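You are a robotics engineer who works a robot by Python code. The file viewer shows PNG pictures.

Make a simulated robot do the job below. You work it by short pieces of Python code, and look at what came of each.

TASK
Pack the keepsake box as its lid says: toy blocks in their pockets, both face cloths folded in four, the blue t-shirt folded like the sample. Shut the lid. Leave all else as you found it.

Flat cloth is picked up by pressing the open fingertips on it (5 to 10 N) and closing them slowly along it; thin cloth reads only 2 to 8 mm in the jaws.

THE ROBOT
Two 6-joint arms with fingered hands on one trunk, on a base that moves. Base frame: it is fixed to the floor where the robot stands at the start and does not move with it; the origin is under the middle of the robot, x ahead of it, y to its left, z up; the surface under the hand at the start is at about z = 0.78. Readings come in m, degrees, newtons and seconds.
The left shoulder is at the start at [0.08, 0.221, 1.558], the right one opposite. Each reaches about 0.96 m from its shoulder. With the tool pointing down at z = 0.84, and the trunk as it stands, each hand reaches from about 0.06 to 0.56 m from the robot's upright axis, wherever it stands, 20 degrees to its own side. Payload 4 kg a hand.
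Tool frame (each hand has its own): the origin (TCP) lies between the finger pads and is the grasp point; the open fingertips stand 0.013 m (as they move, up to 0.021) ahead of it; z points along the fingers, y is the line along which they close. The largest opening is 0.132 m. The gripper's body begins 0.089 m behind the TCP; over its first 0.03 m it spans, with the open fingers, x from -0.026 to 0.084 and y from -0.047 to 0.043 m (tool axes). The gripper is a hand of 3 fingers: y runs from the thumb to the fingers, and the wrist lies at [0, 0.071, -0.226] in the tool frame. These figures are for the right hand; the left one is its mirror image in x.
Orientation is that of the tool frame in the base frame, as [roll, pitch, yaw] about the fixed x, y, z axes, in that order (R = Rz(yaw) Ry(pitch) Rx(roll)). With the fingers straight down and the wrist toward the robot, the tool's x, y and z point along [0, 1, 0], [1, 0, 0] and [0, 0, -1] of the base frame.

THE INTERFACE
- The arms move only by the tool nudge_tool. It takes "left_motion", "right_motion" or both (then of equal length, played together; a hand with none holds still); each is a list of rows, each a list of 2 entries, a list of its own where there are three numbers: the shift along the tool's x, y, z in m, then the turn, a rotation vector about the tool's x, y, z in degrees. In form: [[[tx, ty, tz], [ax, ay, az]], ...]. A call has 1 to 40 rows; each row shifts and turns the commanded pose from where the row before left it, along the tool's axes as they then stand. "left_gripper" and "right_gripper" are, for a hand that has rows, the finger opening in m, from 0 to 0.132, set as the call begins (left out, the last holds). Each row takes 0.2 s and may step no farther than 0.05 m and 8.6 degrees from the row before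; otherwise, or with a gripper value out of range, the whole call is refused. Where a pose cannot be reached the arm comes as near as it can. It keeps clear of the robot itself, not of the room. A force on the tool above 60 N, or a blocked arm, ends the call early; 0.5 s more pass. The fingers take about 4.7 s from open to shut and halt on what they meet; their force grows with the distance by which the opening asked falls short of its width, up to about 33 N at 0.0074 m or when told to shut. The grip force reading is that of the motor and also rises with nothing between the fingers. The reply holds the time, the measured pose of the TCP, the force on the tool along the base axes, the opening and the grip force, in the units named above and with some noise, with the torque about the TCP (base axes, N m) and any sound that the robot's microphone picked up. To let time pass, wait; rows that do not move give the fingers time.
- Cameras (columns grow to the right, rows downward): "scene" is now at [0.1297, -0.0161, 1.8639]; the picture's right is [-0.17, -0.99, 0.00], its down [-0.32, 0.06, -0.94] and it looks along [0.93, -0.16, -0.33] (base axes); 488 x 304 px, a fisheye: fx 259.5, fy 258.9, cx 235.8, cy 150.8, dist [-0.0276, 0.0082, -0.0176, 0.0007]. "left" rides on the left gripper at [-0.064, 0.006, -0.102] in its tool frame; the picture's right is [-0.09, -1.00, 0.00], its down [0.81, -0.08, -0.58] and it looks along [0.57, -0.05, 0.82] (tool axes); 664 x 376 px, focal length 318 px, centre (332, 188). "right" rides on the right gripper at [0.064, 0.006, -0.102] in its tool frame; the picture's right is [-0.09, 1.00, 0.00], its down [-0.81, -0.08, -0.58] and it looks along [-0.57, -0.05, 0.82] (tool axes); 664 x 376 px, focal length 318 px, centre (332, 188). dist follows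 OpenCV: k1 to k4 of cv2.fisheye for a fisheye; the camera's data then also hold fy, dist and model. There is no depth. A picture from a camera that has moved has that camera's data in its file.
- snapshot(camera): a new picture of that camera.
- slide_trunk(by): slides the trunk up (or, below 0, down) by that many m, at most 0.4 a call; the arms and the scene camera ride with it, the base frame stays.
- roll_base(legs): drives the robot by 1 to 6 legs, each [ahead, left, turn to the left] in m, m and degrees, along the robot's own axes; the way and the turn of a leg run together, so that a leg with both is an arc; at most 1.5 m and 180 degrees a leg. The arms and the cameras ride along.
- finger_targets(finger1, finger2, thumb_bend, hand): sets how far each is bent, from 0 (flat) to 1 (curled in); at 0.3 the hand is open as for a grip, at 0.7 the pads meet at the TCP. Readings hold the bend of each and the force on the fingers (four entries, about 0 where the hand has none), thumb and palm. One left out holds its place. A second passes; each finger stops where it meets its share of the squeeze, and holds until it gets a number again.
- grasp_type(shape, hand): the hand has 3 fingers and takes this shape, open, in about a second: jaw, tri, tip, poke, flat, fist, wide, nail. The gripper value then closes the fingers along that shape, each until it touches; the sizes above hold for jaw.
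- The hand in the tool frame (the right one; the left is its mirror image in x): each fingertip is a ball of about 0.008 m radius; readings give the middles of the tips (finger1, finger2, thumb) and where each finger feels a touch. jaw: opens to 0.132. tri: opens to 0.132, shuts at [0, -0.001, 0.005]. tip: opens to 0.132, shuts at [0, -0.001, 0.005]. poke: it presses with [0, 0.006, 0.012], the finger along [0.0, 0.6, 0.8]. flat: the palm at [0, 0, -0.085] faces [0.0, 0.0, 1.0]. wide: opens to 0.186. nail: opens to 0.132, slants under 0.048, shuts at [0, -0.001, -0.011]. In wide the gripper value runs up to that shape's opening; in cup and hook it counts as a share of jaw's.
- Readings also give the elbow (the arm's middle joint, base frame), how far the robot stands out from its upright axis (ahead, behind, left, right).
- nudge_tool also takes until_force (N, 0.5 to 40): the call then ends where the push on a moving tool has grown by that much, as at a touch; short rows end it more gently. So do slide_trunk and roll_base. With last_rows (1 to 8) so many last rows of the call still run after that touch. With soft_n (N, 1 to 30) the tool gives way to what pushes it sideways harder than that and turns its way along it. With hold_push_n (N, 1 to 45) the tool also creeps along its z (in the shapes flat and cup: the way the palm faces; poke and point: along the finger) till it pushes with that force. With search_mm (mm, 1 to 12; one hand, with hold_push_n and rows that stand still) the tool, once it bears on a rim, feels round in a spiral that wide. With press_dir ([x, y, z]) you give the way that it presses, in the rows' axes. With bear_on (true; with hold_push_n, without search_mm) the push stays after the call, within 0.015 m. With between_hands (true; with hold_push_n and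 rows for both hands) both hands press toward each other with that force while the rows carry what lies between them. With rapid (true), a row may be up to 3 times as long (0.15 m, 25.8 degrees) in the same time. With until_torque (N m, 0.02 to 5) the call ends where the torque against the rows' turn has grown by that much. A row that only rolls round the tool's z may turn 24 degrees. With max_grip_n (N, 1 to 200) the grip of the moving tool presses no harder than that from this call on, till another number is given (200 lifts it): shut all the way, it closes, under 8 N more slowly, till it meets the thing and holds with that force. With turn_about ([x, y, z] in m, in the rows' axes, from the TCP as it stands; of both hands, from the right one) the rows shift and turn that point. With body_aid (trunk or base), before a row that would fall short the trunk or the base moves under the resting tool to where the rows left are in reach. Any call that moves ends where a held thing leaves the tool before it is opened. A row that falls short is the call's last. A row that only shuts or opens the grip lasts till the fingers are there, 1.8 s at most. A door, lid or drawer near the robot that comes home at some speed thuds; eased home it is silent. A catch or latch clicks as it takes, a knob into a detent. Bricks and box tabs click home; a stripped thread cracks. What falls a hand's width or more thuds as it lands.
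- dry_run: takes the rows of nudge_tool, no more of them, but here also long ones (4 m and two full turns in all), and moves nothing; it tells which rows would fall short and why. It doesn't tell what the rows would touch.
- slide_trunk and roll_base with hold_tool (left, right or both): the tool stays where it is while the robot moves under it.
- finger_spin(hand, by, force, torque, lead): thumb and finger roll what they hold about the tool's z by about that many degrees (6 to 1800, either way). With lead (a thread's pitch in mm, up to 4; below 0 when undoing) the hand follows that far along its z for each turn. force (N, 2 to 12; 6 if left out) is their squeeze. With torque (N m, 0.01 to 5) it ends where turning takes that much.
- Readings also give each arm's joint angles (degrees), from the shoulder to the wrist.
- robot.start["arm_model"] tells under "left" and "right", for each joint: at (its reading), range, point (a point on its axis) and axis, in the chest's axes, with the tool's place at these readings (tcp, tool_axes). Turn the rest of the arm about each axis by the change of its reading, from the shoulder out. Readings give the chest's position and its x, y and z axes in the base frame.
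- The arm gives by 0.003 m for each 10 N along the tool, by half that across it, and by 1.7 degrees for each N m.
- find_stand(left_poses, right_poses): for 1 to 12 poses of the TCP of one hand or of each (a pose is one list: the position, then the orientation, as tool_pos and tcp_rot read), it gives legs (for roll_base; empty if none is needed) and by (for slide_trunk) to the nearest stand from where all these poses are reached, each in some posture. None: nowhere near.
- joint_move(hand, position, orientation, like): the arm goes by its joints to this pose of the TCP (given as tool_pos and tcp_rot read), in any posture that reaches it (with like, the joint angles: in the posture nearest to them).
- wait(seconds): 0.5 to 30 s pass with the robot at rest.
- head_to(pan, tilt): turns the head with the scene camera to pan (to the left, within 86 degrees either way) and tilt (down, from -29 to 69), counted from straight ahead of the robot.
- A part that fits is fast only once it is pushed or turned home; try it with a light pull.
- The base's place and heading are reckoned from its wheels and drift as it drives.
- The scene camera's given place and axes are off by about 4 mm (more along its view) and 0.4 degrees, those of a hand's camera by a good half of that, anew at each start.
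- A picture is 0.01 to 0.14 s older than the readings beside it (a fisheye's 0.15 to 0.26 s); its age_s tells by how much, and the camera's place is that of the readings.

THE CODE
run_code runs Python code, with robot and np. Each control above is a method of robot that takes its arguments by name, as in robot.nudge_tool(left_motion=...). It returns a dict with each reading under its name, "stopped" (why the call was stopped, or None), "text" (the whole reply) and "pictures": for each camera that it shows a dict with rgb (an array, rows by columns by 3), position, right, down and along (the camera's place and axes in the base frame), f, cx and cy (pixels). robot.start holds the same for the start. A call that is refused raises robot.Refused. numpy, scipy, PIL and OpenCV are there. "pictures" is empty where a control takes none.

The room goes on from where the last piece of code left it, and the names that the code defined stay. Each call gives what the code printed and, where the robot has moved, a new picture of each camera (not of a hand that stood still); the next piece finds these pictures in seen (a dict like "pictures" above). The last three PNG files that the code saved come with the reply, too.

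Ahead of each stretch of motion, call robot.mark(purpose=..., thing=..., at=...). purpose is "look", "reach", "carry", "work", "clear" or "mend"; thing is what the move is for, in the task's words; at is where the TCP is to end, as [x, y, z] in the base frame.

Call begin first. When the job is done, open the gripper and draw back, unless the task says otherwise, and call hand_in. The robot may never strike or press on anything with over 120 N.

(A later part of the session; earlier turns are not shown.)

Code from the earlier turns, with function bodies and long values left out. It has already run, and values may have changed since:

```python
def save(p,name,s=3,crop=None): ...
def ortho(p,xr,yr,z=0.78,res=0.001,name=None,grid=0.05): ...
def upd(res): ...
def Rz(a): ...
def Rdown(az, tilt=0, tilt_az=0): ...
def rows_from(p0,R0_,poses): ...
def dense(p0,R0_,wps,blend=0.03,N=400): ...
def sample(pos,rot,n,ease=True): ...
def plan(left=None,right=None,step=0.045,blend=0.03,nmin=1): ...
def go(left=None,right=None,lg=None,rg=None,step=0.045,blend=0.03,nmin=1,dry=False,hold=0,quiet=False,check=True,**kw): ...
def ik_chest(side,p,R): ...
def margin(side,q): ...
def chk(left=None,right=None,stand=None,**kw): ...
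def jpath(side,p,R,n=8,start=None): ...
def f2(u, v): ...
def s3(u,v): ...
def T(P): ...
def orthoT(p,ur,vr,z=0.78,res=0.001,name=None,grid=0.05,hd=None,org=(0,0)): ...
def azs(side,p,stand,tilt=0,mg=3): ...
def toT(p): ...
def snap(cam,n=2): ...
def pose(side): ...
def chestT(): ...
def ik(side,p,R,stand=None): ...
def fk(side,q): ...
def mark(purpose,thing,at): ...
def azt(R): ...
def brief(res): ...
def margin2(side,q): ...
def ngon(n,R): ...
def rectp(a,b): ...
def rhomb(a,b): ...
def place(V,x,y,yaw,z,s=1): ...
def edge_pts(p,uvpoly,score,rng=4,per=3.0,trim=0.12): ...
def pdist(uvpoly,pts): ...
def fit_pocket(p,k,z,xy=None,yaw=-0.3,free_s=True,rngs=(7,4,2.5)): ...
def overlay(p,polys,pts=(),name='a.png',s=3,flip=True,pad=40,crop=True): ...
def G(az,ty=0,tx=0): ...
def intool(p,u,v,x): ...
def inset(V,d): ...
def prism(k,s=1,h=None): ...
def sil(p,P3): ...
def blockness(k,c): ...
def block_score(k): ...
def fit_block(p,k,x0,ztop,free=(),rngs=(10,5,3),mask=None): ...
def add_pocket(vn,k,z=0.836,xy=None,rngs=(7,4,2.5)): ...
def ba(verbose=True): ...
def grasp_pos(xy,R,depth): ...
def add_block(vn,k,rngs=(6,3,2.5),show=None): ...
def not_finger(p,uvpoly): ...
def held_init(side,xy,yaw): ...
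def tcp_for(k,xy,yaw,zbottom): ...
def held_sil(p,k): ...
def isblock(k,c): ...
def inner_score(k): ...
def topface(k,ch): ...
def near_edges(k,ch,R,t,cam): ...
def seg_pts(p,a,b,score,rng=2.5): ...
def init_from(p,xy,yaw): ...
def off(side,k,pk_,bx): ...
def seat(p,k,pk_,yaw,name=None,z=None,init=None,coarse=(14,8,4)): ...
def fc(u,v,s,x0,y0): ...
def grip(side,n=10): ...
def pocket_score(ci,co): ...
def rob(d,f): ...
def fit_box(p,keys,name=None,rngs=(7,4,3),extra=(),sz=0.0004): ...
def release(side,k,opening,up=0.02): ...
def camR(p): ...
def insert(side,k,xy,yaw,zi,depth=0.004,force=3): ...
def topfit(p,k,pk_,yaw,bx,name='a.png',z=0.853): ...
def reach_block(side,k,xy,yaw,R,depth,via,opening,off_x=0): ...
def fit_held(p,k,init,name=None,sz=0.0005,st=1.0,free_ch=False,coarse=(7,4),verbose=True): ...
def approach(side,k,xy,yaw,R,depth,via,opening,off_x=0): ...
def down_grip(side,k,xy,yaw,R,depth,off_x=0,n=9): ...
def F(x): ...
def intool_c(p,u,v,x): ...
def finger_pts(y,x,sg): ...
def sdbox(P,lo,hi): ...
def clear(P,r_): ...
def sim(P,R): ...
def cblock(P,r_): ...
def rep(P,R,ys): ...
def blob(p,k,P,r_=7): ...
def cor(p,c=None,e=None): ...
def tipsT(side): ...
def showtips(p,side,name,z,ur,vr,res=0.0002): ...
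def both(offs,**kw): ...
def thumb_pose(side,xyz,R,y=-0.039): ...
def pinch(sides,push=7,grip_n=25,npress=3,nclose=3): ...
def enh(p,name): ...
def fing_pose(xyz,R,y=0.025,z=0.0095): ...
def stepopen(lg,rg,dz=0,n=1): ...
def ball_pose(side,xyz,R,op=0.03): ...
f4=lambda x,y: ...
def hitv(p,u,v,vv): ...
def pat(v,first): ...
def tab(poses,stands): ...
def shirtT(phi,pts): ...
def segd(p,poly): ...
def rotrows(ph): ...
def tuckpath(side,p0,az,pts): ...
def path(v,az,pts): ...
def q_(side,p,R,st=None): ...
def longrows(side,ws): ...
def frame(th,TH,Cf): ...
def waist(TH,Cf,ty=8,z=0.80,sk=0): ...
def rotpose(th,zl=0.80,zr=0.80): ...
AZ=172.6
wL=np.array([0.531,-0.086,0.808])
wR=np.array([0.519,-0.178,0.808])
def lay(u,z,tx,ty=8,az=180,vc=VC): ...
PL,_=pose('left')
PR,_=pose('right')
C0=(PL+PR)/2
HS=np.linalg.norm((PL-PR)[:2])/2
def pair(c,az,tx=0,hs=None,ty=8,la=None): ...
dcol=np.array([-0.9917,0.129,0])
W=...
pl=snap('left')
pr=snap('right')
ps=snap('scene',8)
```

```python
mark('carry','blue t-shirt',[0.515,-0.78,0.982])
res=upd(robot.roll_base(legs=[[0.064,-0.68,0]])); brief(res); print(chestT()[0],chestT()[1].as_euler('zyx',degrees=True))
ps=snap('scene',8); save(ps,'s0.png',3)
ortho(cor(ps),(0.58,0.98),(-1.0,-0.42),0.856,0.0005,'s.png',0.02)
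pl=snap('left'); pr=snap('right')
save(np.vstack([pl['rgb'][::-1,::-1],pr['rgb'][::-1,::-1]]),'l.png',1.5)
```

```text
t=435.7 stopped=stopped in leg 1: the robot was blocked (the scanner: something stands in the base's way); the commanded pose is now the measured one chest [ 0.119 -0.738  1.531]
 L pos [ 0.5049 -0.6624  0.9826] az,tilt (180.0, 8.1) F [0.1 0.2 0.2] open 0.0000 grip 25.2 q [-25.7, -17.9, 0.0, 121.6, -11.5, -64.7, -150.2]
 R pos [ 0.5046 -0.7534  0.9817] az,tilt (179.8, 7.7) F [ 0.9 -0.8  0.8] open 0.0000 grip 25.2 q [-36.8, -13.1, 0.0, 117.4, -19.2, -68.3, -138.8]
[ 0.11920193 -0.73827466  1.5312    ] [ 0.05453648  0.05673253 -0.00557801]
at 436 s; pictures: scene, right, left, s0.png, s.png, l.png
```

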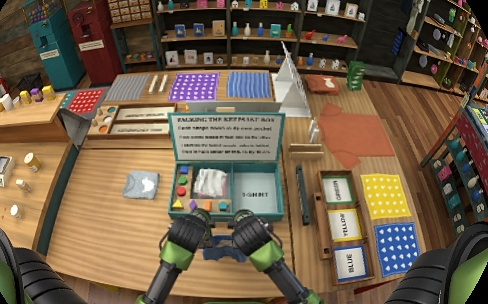

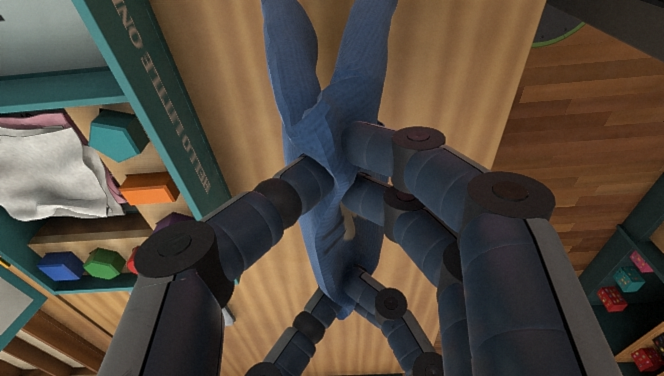

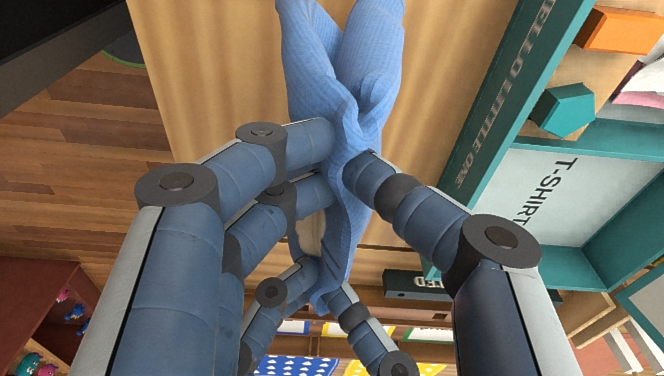

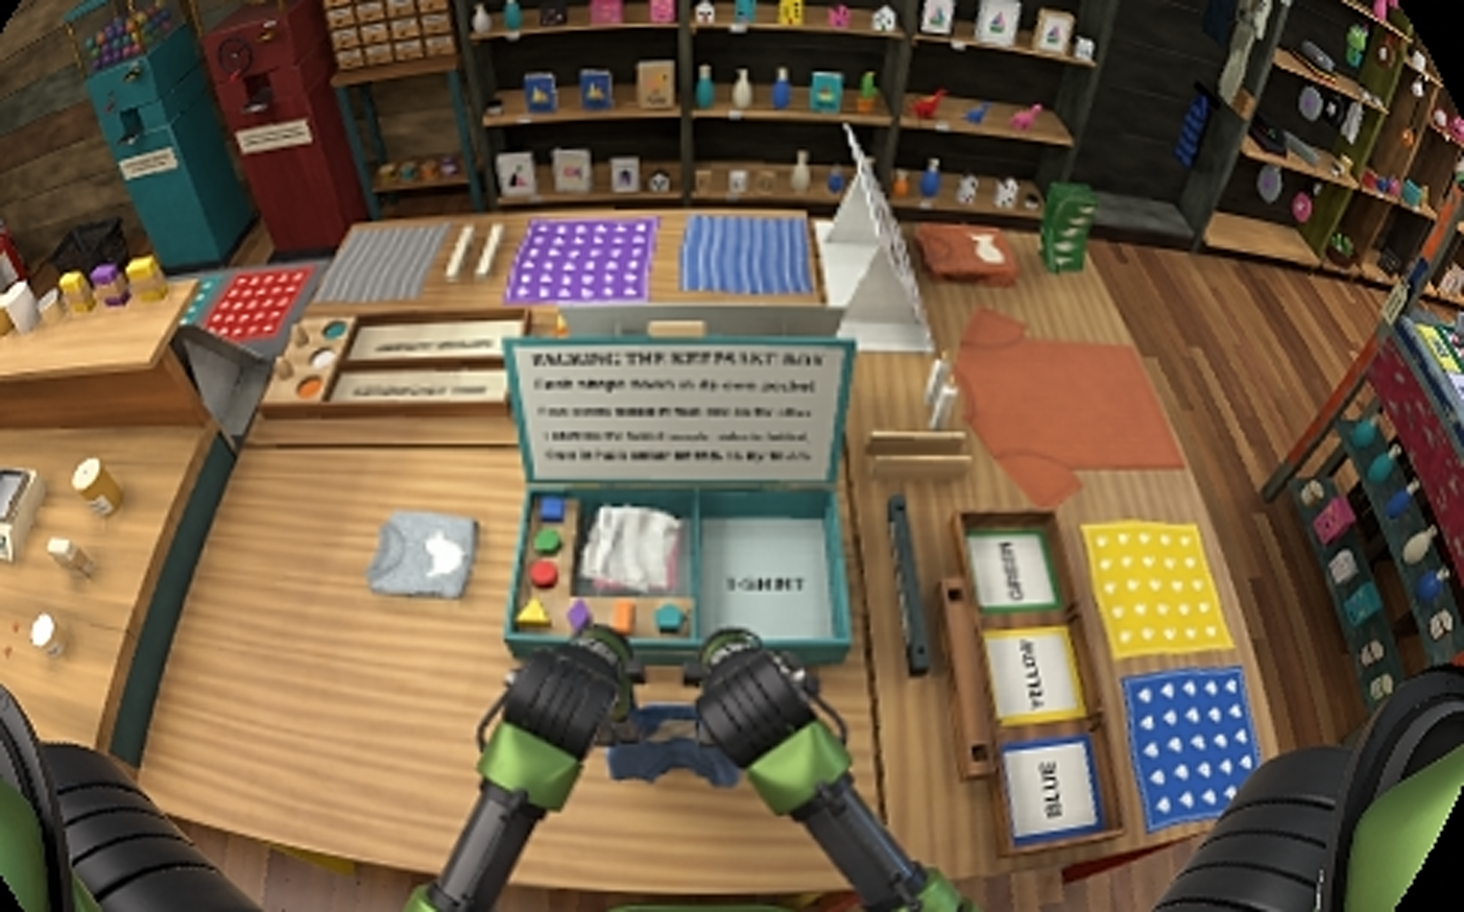

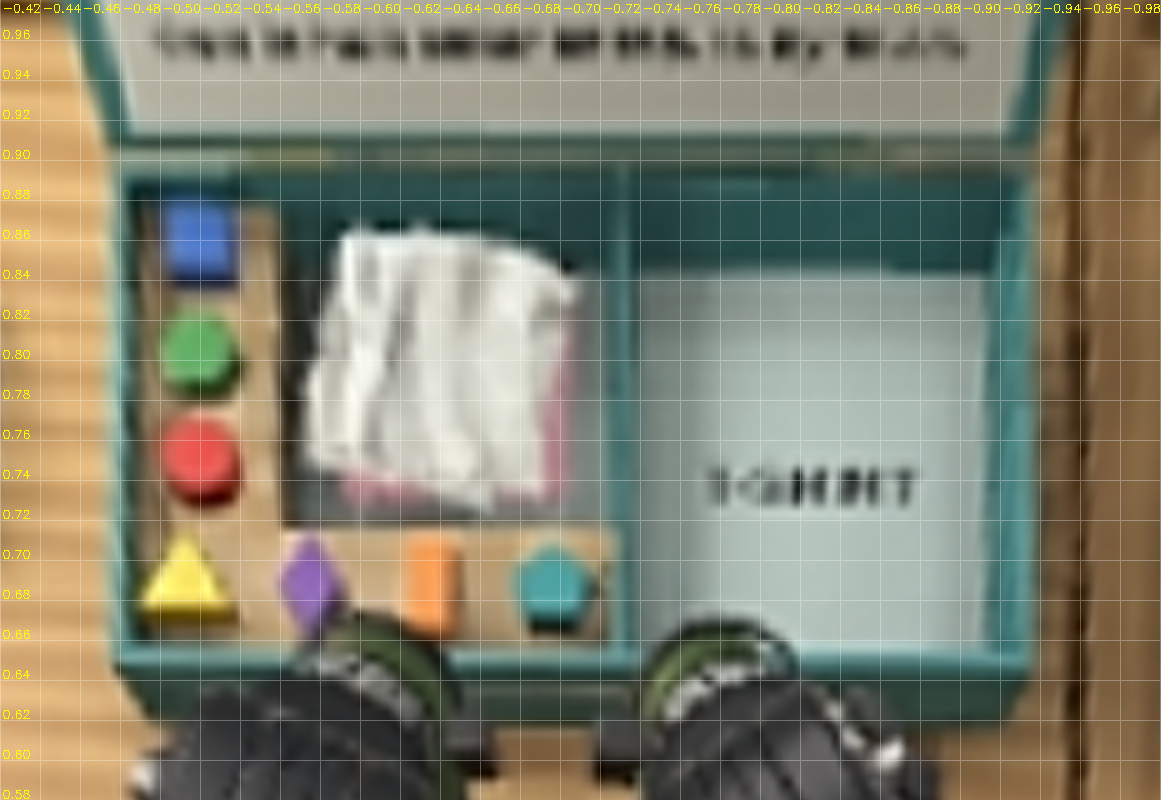

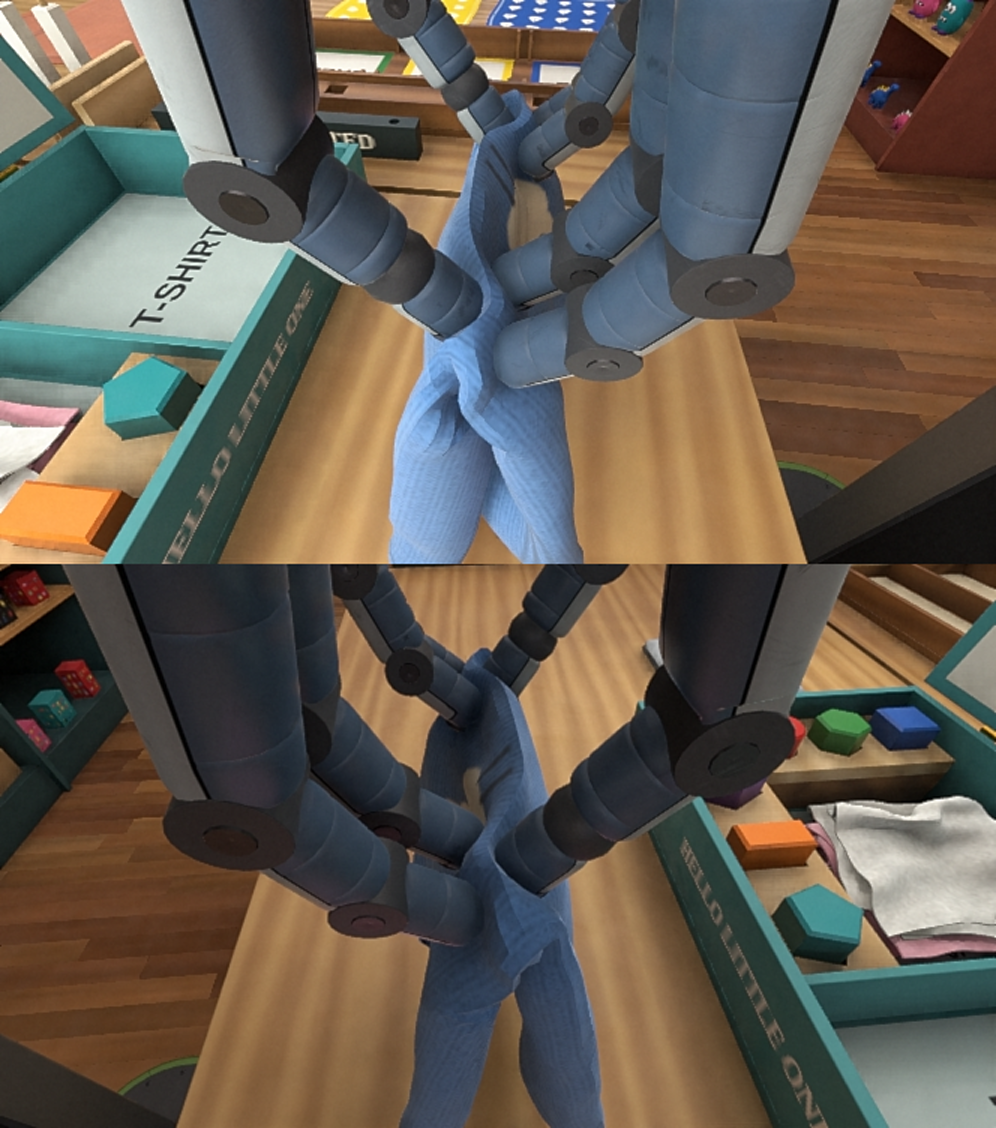

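```python
ortho(cor(pl),(0.60,0.94),(-0.98,-0.66),0.856,0.0004,'l.png',0.02)
ortho(cor(pl),(0.60,0.94),(-0.98,-0.66),0.787,0.0004,'l2.png',0.02)
ortho(cor(pr),(0.60,0.94),(-0.84,-0.44),0.853,0.0004,'r.png',0.02)
```

```text
at 436 s; pictures: l.png, l2.png, r.png
```

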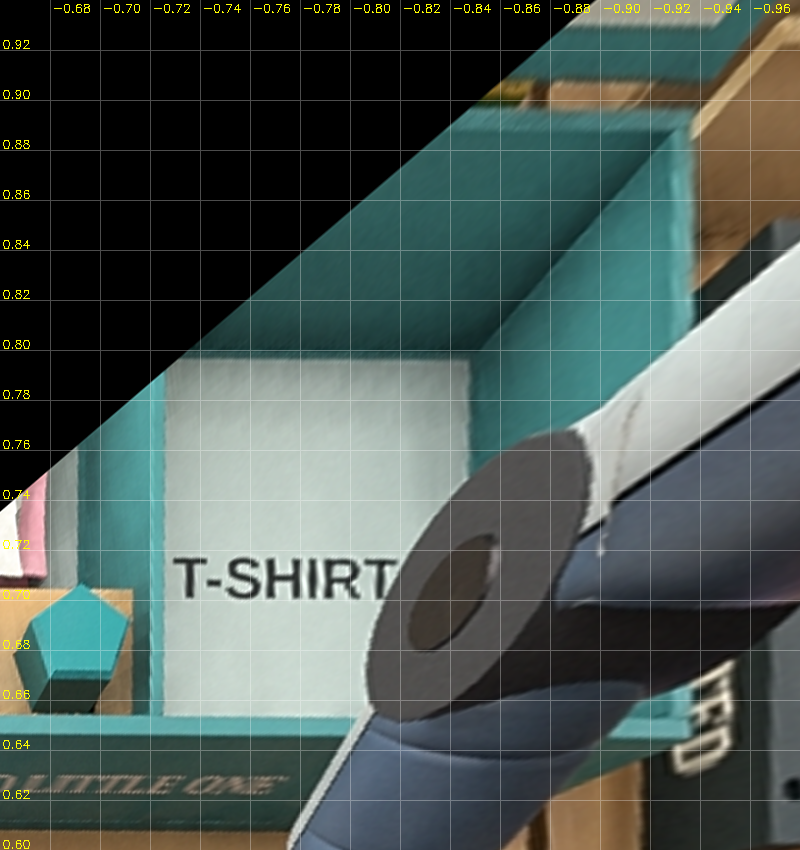

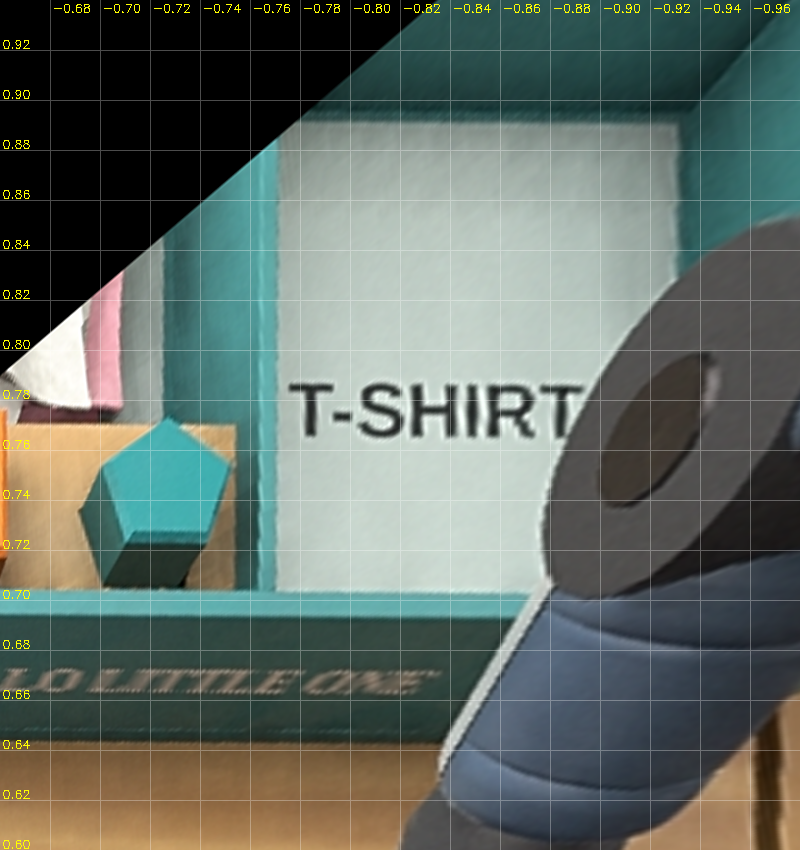

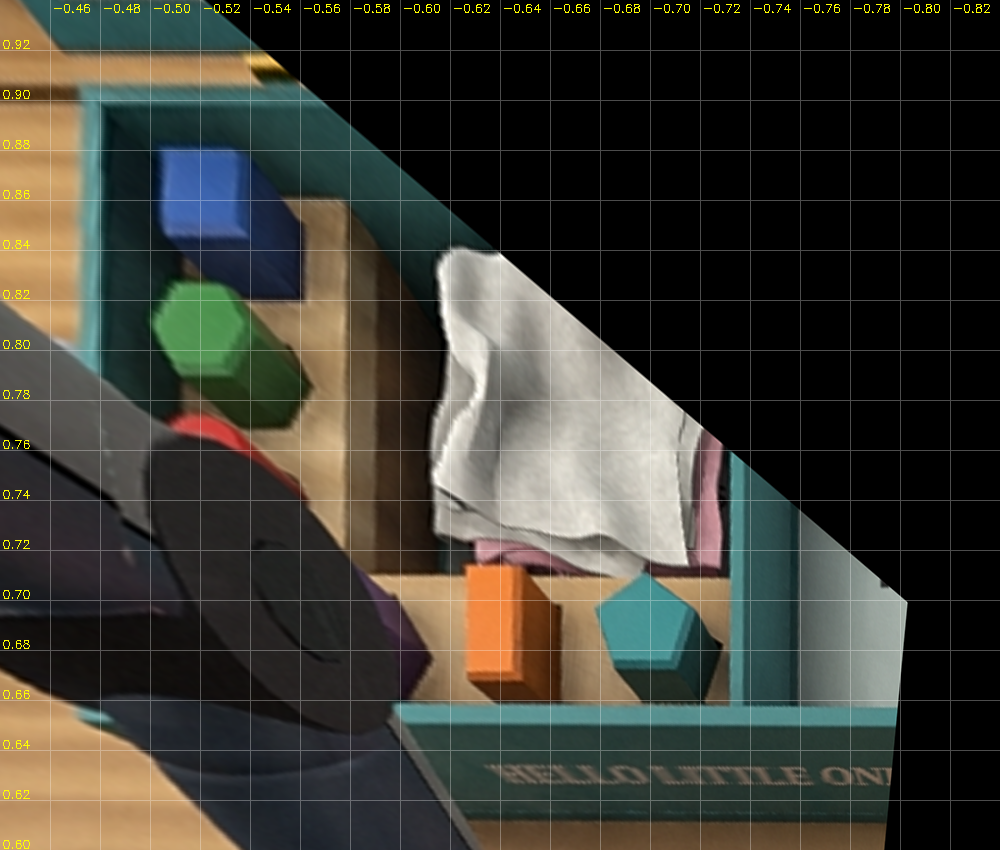

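```python
VC=-0.833
def lay(u,z,tx,tl=10,tr=-6,azr=175,vc=None):
    vc=VC if vc is None else vc
    return (np.array([u,vc+HS,z]),G(180,tl,tx)),(np.array([u,vc-HS,z]),G(azr,tr,tx))
pts=[(0.58,0.98,0),(0.70,0.965,0),(0.78,0.91,5),(0.82,0.85,12),(0.838,0.815,18),(0.825,0.88,18)]
for st,kw in [((0.119,-0.738,0,1.42),{}),((0.119,-0.738,0,1.42),dict(tl=11,tr=-5,azr=177)),((0.119,-0.738,0,1.38),{}),((0.119,-0.738,0,1.42),dict(tl=8,tr=-8,azr=174))]:
    print(st,kw)
    for p in pts:
        l,r=lay(*p,**kw); print('   ',p,q_('left',*l,st),q_('right',*r,st))
```

```text
(0.119, -0.738, 0, 1.42) {}
    (0.58, 0.98, 0) (28, [-36.0, 7.0, 0.0, 115.0, -16.0, -84.0, -144.0]) (8, [-11.0, -4.0, 0.0, 127.0, -6.0, -84.0, -163.0])
    (0.7, 0.965, 0) (22, [-28.0, 20.0, 0.0, 94.0, -11.0, -75.0, -149.0]) (6, [-8.0, 12.0, 0.0, 105.0, -4.0, -78.0, -165.0])
    (0.78, 0.91, 5) (23, [-25.0, 27.0, 0.0, 73.0, -12.0, -55.0, -149.0]) (7, [-7.0, 19.0, 0.0, 85.0, -5.0, -59.0, -165.0])
    (0.82, 0.85, 12) (30, [-24.0, 30.0, 0.0, 55.0, -20.0, -35.0, -142.0]) (9, [-7.0, 21.0, 0.0, 70.0, -8.0, -40.0, -162.0])
    (0.838, 0.815, 18) (40, [-24.0, 33.0, 0.0, 42.0, -38.0, -22.0, -125.0]) (15, [-8.0, 22.0, 0.0, 61.0, -15.0, -25.0, -156.0])
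    (0.825, 0.88, 18) (31, [-25.0, 27.0, 0.0, 64.0, -24.0, -35.0, -140.0]) (10, [-8.0, 18.0, 0.0, 77.0, -10.0, -38.0, -161.0])
(0.119, -0.738, 0, 1.42) {'tl': 11, 'tr': -5, 'azr': 177}
    (0.58, 0.98, 0) (28, [-36.0, 6.0, 0.0, 116.0, -15.0, -83.0, -144.0]) (6, [-12.0, -3.0, 0.0, 127.0, -6.0, -84.0, -165.0])
    (0.7, 0.965, 0) (22, [-28.0, 20.0, 0.0, 94.0, -10.0, -74.0, -149.0]) (4, [-8.0, 13.0, 0.0, 105.0, -4.0, -78.0, -167.0])
    (0.78, 0.91, 5) (22, [-25.0, 27.0, 0.0, 73.0, -11.0, -55.0, -149.0]) (4, [-8.0, 19.0, 0.0, 85.0, -4.0, -59.0, -167.0])
    (0.82, 0.85, 12) (29, [-24.0, 30.0, 0.0, 56.0, -19.0, -35.0, -143.0]) (7, [-7.0, 21.0, 0.0, 70.0, -7.0, -40.0, -165.0])
    (0.838, 0.815, 18) (40, [-24.0, 33.0, 0.0, 42.0, -36.0, -21.0, -126.0]) (11, [-8.0, 22.0, 0.0, 60.0, -12.0, -25.0, -160.0])
    (0.825, 0.88, 18) (31, [-25.0, 27.0, 0.0, 64.0, -23.0, -35.0, -141.0]) (7, [-8.0, 18.0, 0.0, 77.0, -9.0, -38.0, -164.0])
(0.119, -0.738, 0, 1.38) {}
    (0.58, 0.98, 0) (24, [-36.0, 10.0, 0.0, 119.0, -16.0, -90.0, -146.0]) (8, [-11.0, 0.0, 0.0, 131.0, -6.0, -92.0, -164.0])
    (0.7, 0.965, 0) (21, [-28.0, 22.0, 0.0, 98.0, -11.0, -80.0, -150.0]) (6, [-8.0, 15.0, 0.0, 109.0, -4.0, -84.0, -166.0])
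    (0.78, 0.91, 5) (21, [-25.0, 28.0, 0.0, 78.0, -12.0, -62.0, -150.0]) (6, [-7.0, 20.0, 0.0, 90.0, -5.0, -66.0, -165.0])
    (0.82, 0.85, 12) (26, [-24.0, 29.0, 0.0, 64.0, -17.0, -42.0, -145.0]) (8, [-7.0, 21.0, 0.0, 77.0, -7.0, -46.0, -163.0])
    (0.838, 0.815, 18) (36, [-24.0, 30.0, 0.0, 54.0, -28.0, -29.0, -136.0]) (12, [-8.0, 21.0, 0.0, 69.0, -12.0, -33.0, -160.0])
    (0.825, 0.88, 18) (27, [-25.0, 27.0, 0.0, 71.0, -21.0, -42.0, -144.0]) (9, [-8.0, 18.0, 0.0, 83.0, -9.0, -44.0, -163.0])
(0.119, -0.738, 0, 1.42) {'tl': 8, 'tr': -8, 'azr': 174}
    (0.58, 0.98, 0) (27, [-37.0, 7.0, 0.0, 115.0, -18.0, -85.0, -144.0]) (10, [-10.0, -4.0, 0.0, 128.0, -4.0, -84.0, -162.0])
    (0.7, 0.965, 0) (22, [-29.0, 21.0, 0.0, 93.0, -13.0, -75.0, -149.0]) (7, [-7.0, 12.0, 0.0, 106.0, -3.0, -77.0, -164.0])
    (0.78, 0.91, 5) (23, [-26.0, 27.0, 0.0, 72.0, -15.0, -56.0, -148.0]) (7, [-7.0, 19.0, 0.0, 86.0, -3.0, -59.0, -164.0])
    (0.82, 0.85, 12) (31, [-25.0, 31.0, 0.0, 54.0, -23.0, -37.0, -140.0]) (10, [-7.0, 21.0, 0.0, 70.0, -6.0, -39.0, -162.0])
    (0.838, 0.815, 18) (39, [-25.0, 34.0, 0.0, 41.0, -42.0, -23.0, -122.0]) (15, [-7.0, 22.0, 0.0, 61.0, -12.0, -25.0, -157.0])
    (0.825, 0.88, 18) (33, [-26.0, 27.0, 0.0, 63.0, -27.0, -36.0, -139.0]) (11, [-7.0, 18.0, 0.0, 77.0, -9.0, -37.0, -161.0])
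at 436 s; pictures: none, as the robot has not moved
```

```python
def lay(u,z,tx,vc=None):
    vc=VC if vc is None else vc
    return (np.array([u,vc+HS,z]),G(180,9,tx)),(np.array([u,vc-HS,z]),G(176,-7,tx))
def golay(pts,**kw):
    W=[lay(*p) for p in pts]; return go([w[0] for w in W],[w[1] for w in W],**kw)
mark('carry','blue t-shirt',[0.585,VC,0.975])
golay([(0.585,0.975,0)],step=0.016)
res=upd(robot.slide_trunk(by=-0.11,hold_tool='both')); brief(res)
ps=snap('scene',6); ortho(cor(ps),(0.50,0.94),(-1.0,-0.62),0.85,0.0005,'s.png',0.02)
pl=snap('left'); pr=snap('right')
save(np.vstack([pl['rgb'][::-1,::-1],pr['rgb'][::-1,::-1]]),'l.png',1.5)
```

```text
t=438.6 stopped=None chest [ 0.12  -0.739  1.531]
 L pos [ 0.585  -0.7876  0.9751] az,tilt (-180.0, 9.0) F [ 0.3 -0.7 -0.1] open 0.0000 grip 24.5 q [-36.8, 1.9, 0.0, 101.2, -18.5, -66.3, -138.2]
 R pos [ 0.5849 -0.8785  0.9749] az,tilt (176.0, 6.9) F [0.8 0.1 0.3] open 0.0000 grip 25.6 q [-10.6, -9.3, 0.0, 113.1, -4.8, -63.4, -162.2]
t=441.0 stopped=None chest [ 0.12  -0.739  1.422]
 L pos [ 0.5851 -0.788   0.9759] az,tilt (-180.0, 9.0) F [ 0.1 -0.3 -0.1] open 0.0000 grip 24.7 q [-36.8, 6.5, 0.0, 114.9, -17.0, -83.6, -143.9]
 R pos [ 0.5847 -0.879   0.9752] az,tilt (176.0, 6.9) F [ 0.6 -0.4  0.3] open 0.0000 grip 24.6 q [-10.6, -4.2, 0.0, 127.3, -4.3, -82.6, -163.9]
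at 442 s; pictures: scene, right, left, s.png, l.png
```

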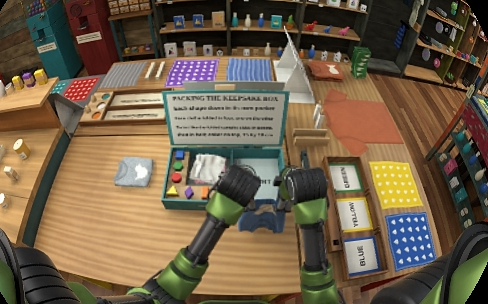

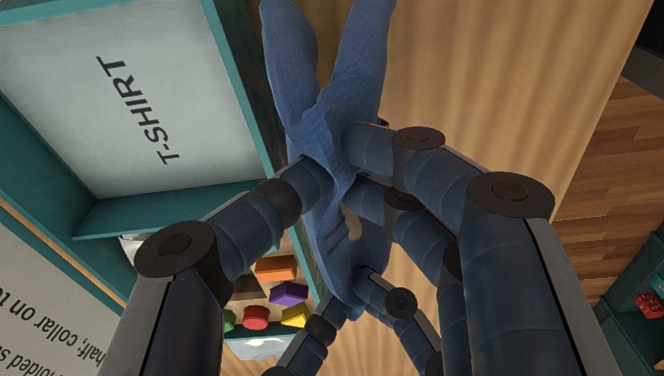

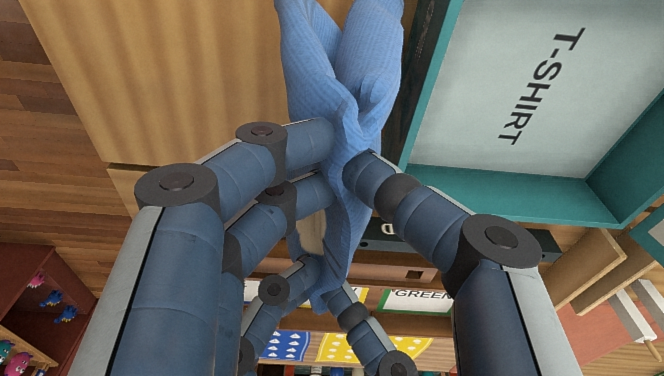

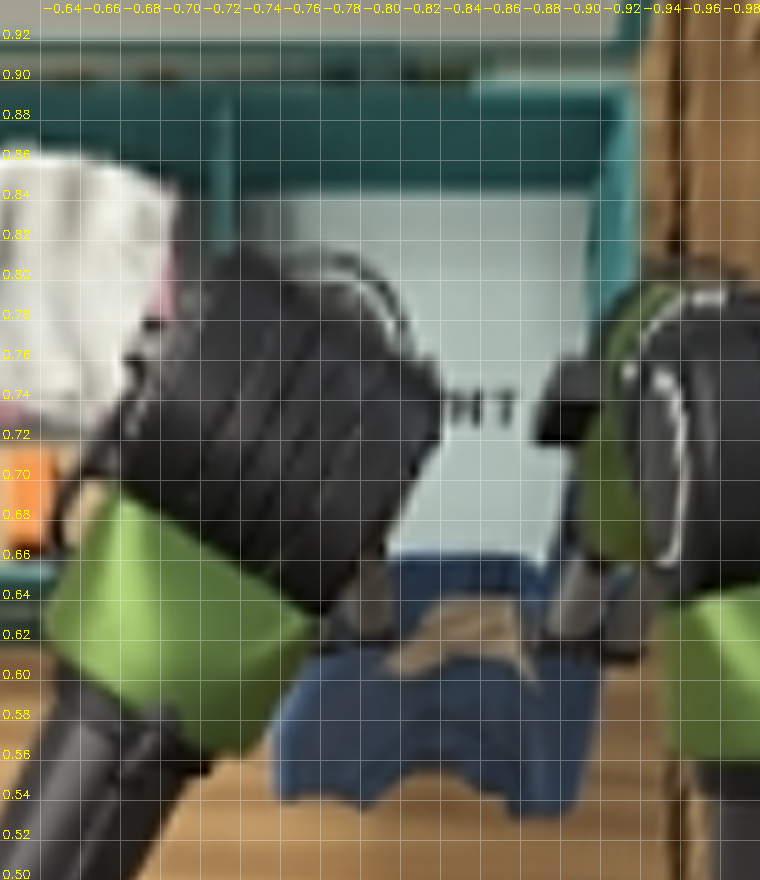

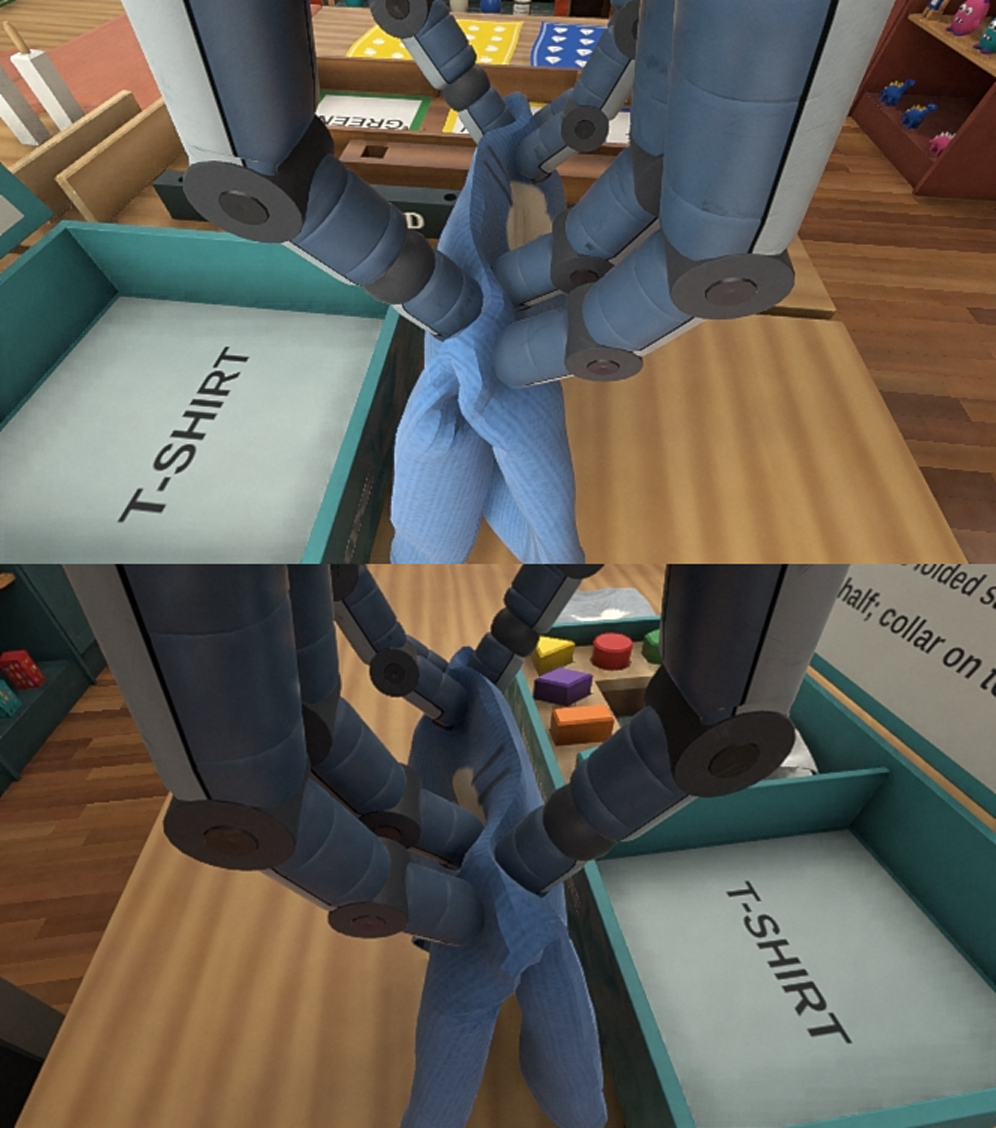

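```python
mark('carry','blue t-shirt',[0.838,VC,0.814])
golay([(0.655,0.962,0),(0.715,0.932,0),(0.762,0.892,4)],step=0.014,blend=0.02)
ps=snap('scene',6); ortho(cor(ps),(0.56,0.94),(-1.0,-0.62),0.85,0.0005,'s.png',0.02)
pl=snap('left'); pr=snap('right')
save(pl['rgb'][::-1,::-1],'l.png',2); save(pr['rgb'][::-1,::-1],'r.png',2)
```

```text
t=446.4 stopped=None chest [ 0.122 -0.739  1.422]
 L pos [ 0.762  -0.7873  0.8907] az,tilt (179.8, 9.4) F [ 0.3 -0.5  0.8] open 0.0000 grip 25.0 q [-26.3, 24.0, 0.0, 74.9, -13.8, -56.3, -147.8]
 R pos [ 0.7623 -0.8785  0.8914] az,tilt (175.7, 8.4) F [-0.  -0.6  0.3] open 0.0000 grip 25.5 q [-7.0, 15.3, 0.0, 88.0, -2.8, -58.7, -165.7]
at 447 s; pictures: scene, right, left, s.png, l.png, r.png
```

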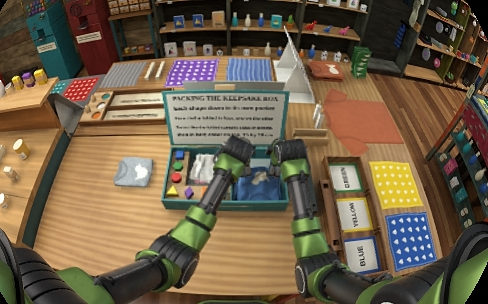

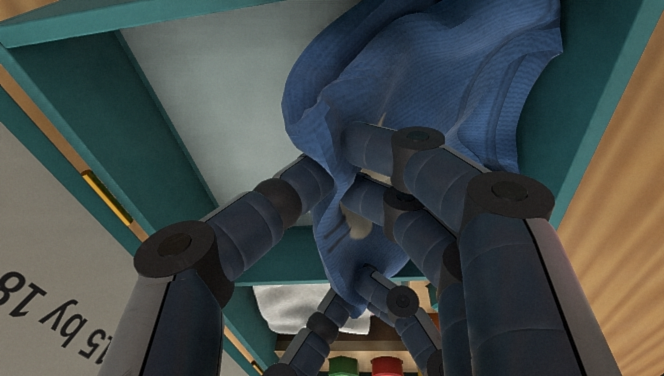

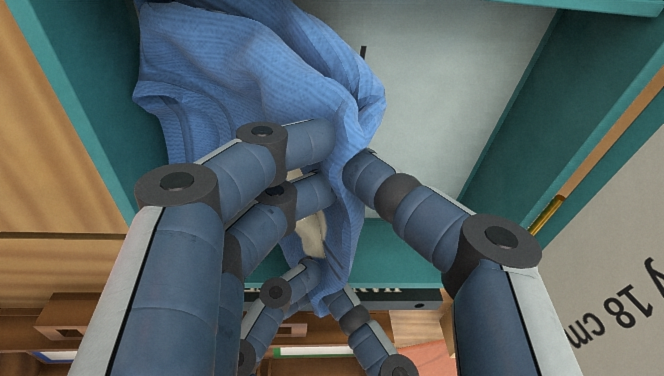

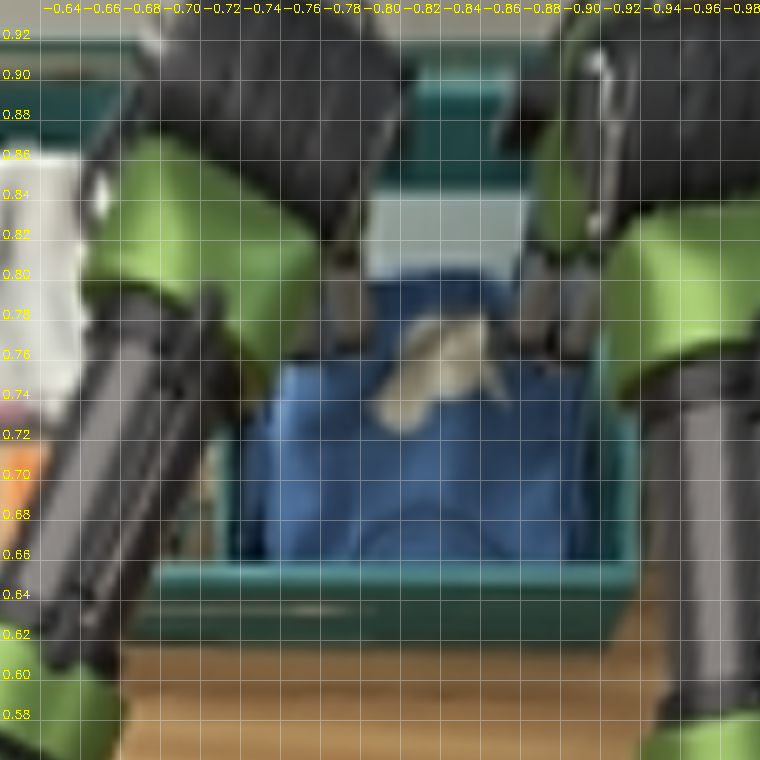

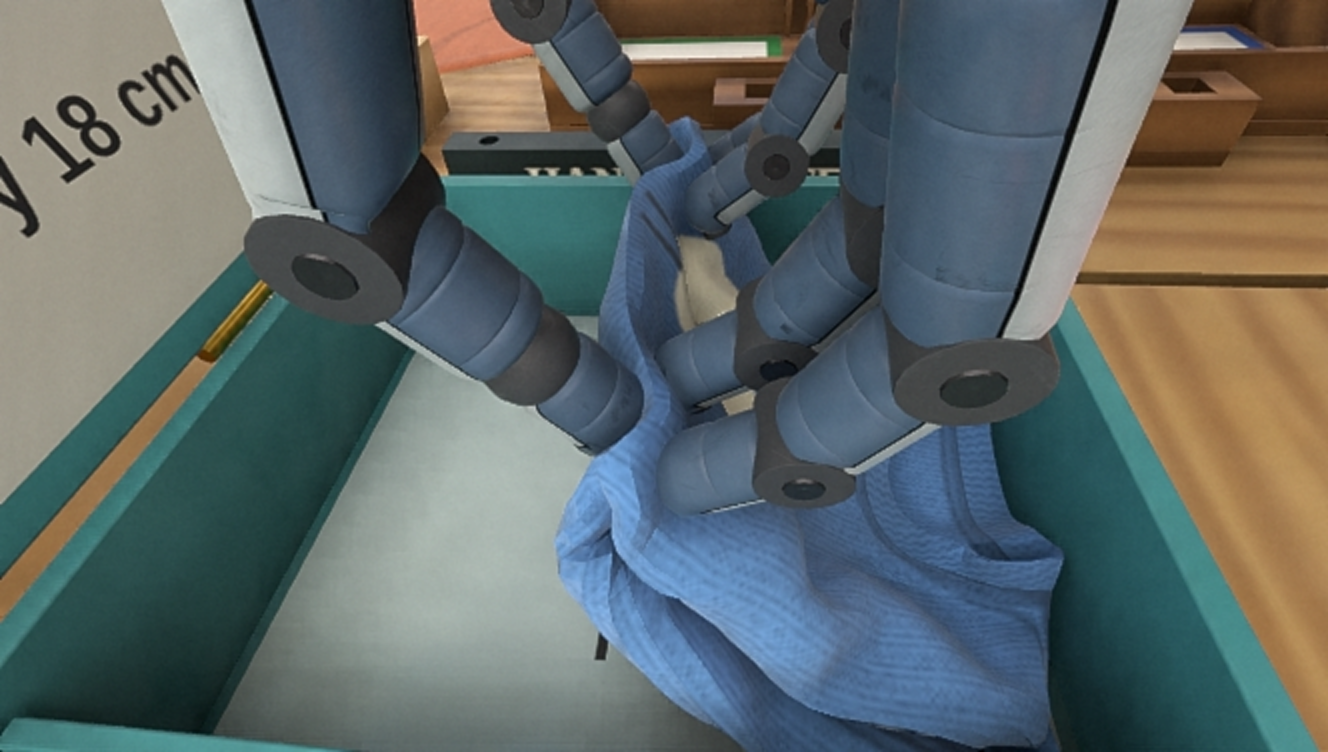

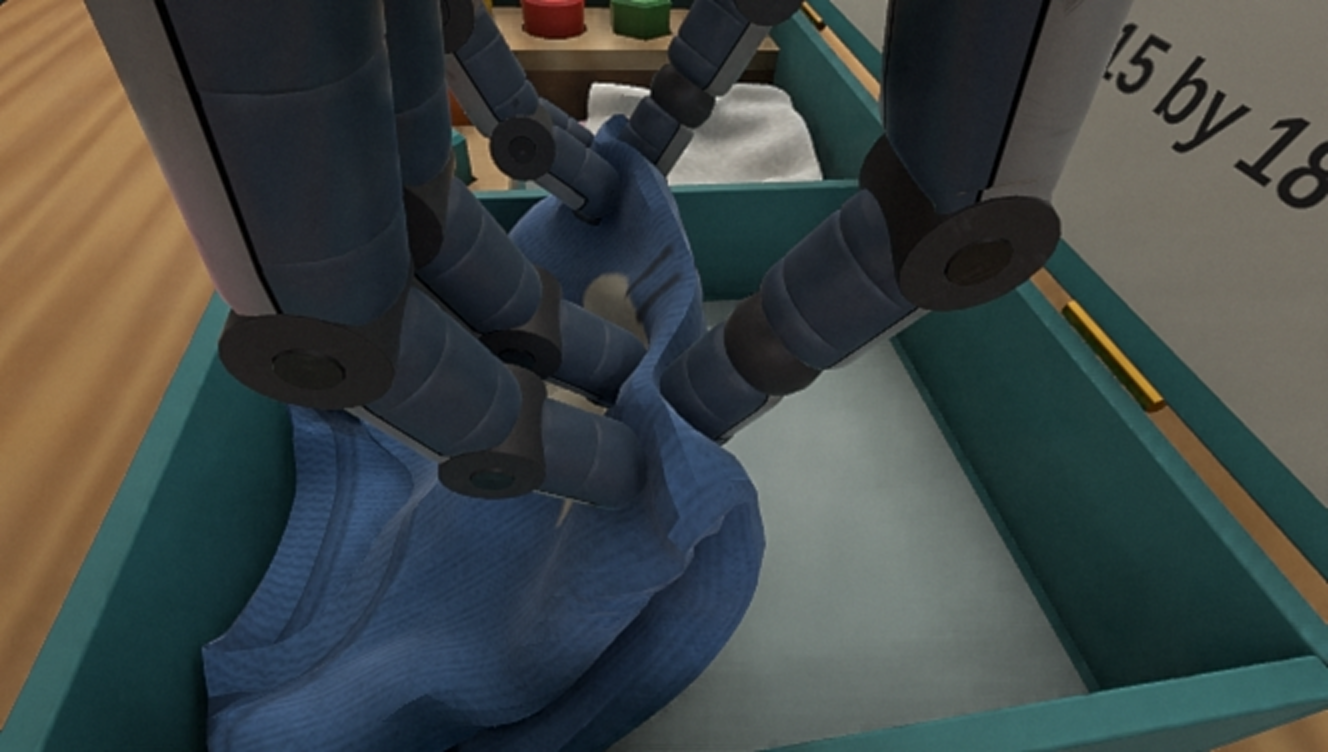

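```python
golay([(0.802,0.857,10),(0.828,0.829,16),(0.840,0.815,19)],step=0.011,blend=0.02,until_force=6)
ps=snap('scene',6); ortho(cor(ps),(0.62,0.92),(-0.98,-0.68),0.80,0.0004,'s.png',0.02)
pl=snap('left'); pr=snap('right')
save(pl['rgb'][::-1,::-1],'l.png',2); save(pr['rgb'][::-1,::-1],'r.png',2)
```

```text
t=452.0 stopped=None chest [ 0.12  -0.739  1.422]
 L pos [ 0.8396 -0.7876  0.8169] az,tilt (-179.9, 21.1) F [-1.7 -1.1  3.7] open 0.0000 grip 25.3 q [-25.1, 31.6, 0.0, 44.8, -40.5, -22.8, -122.9]
 R pos [ 0.8391 -0.8777  0.817 ] az,tilt (176.5, 19.9) F [-3.1 -0.9  4. ] open 0.0000 grip 24.7 q [-7.2, 20.6, 0.0, 62.8, -9.4, -24.5, -161.5]
at 452 s; pictures: scene, right, left, s.png, l.png, r.png
```

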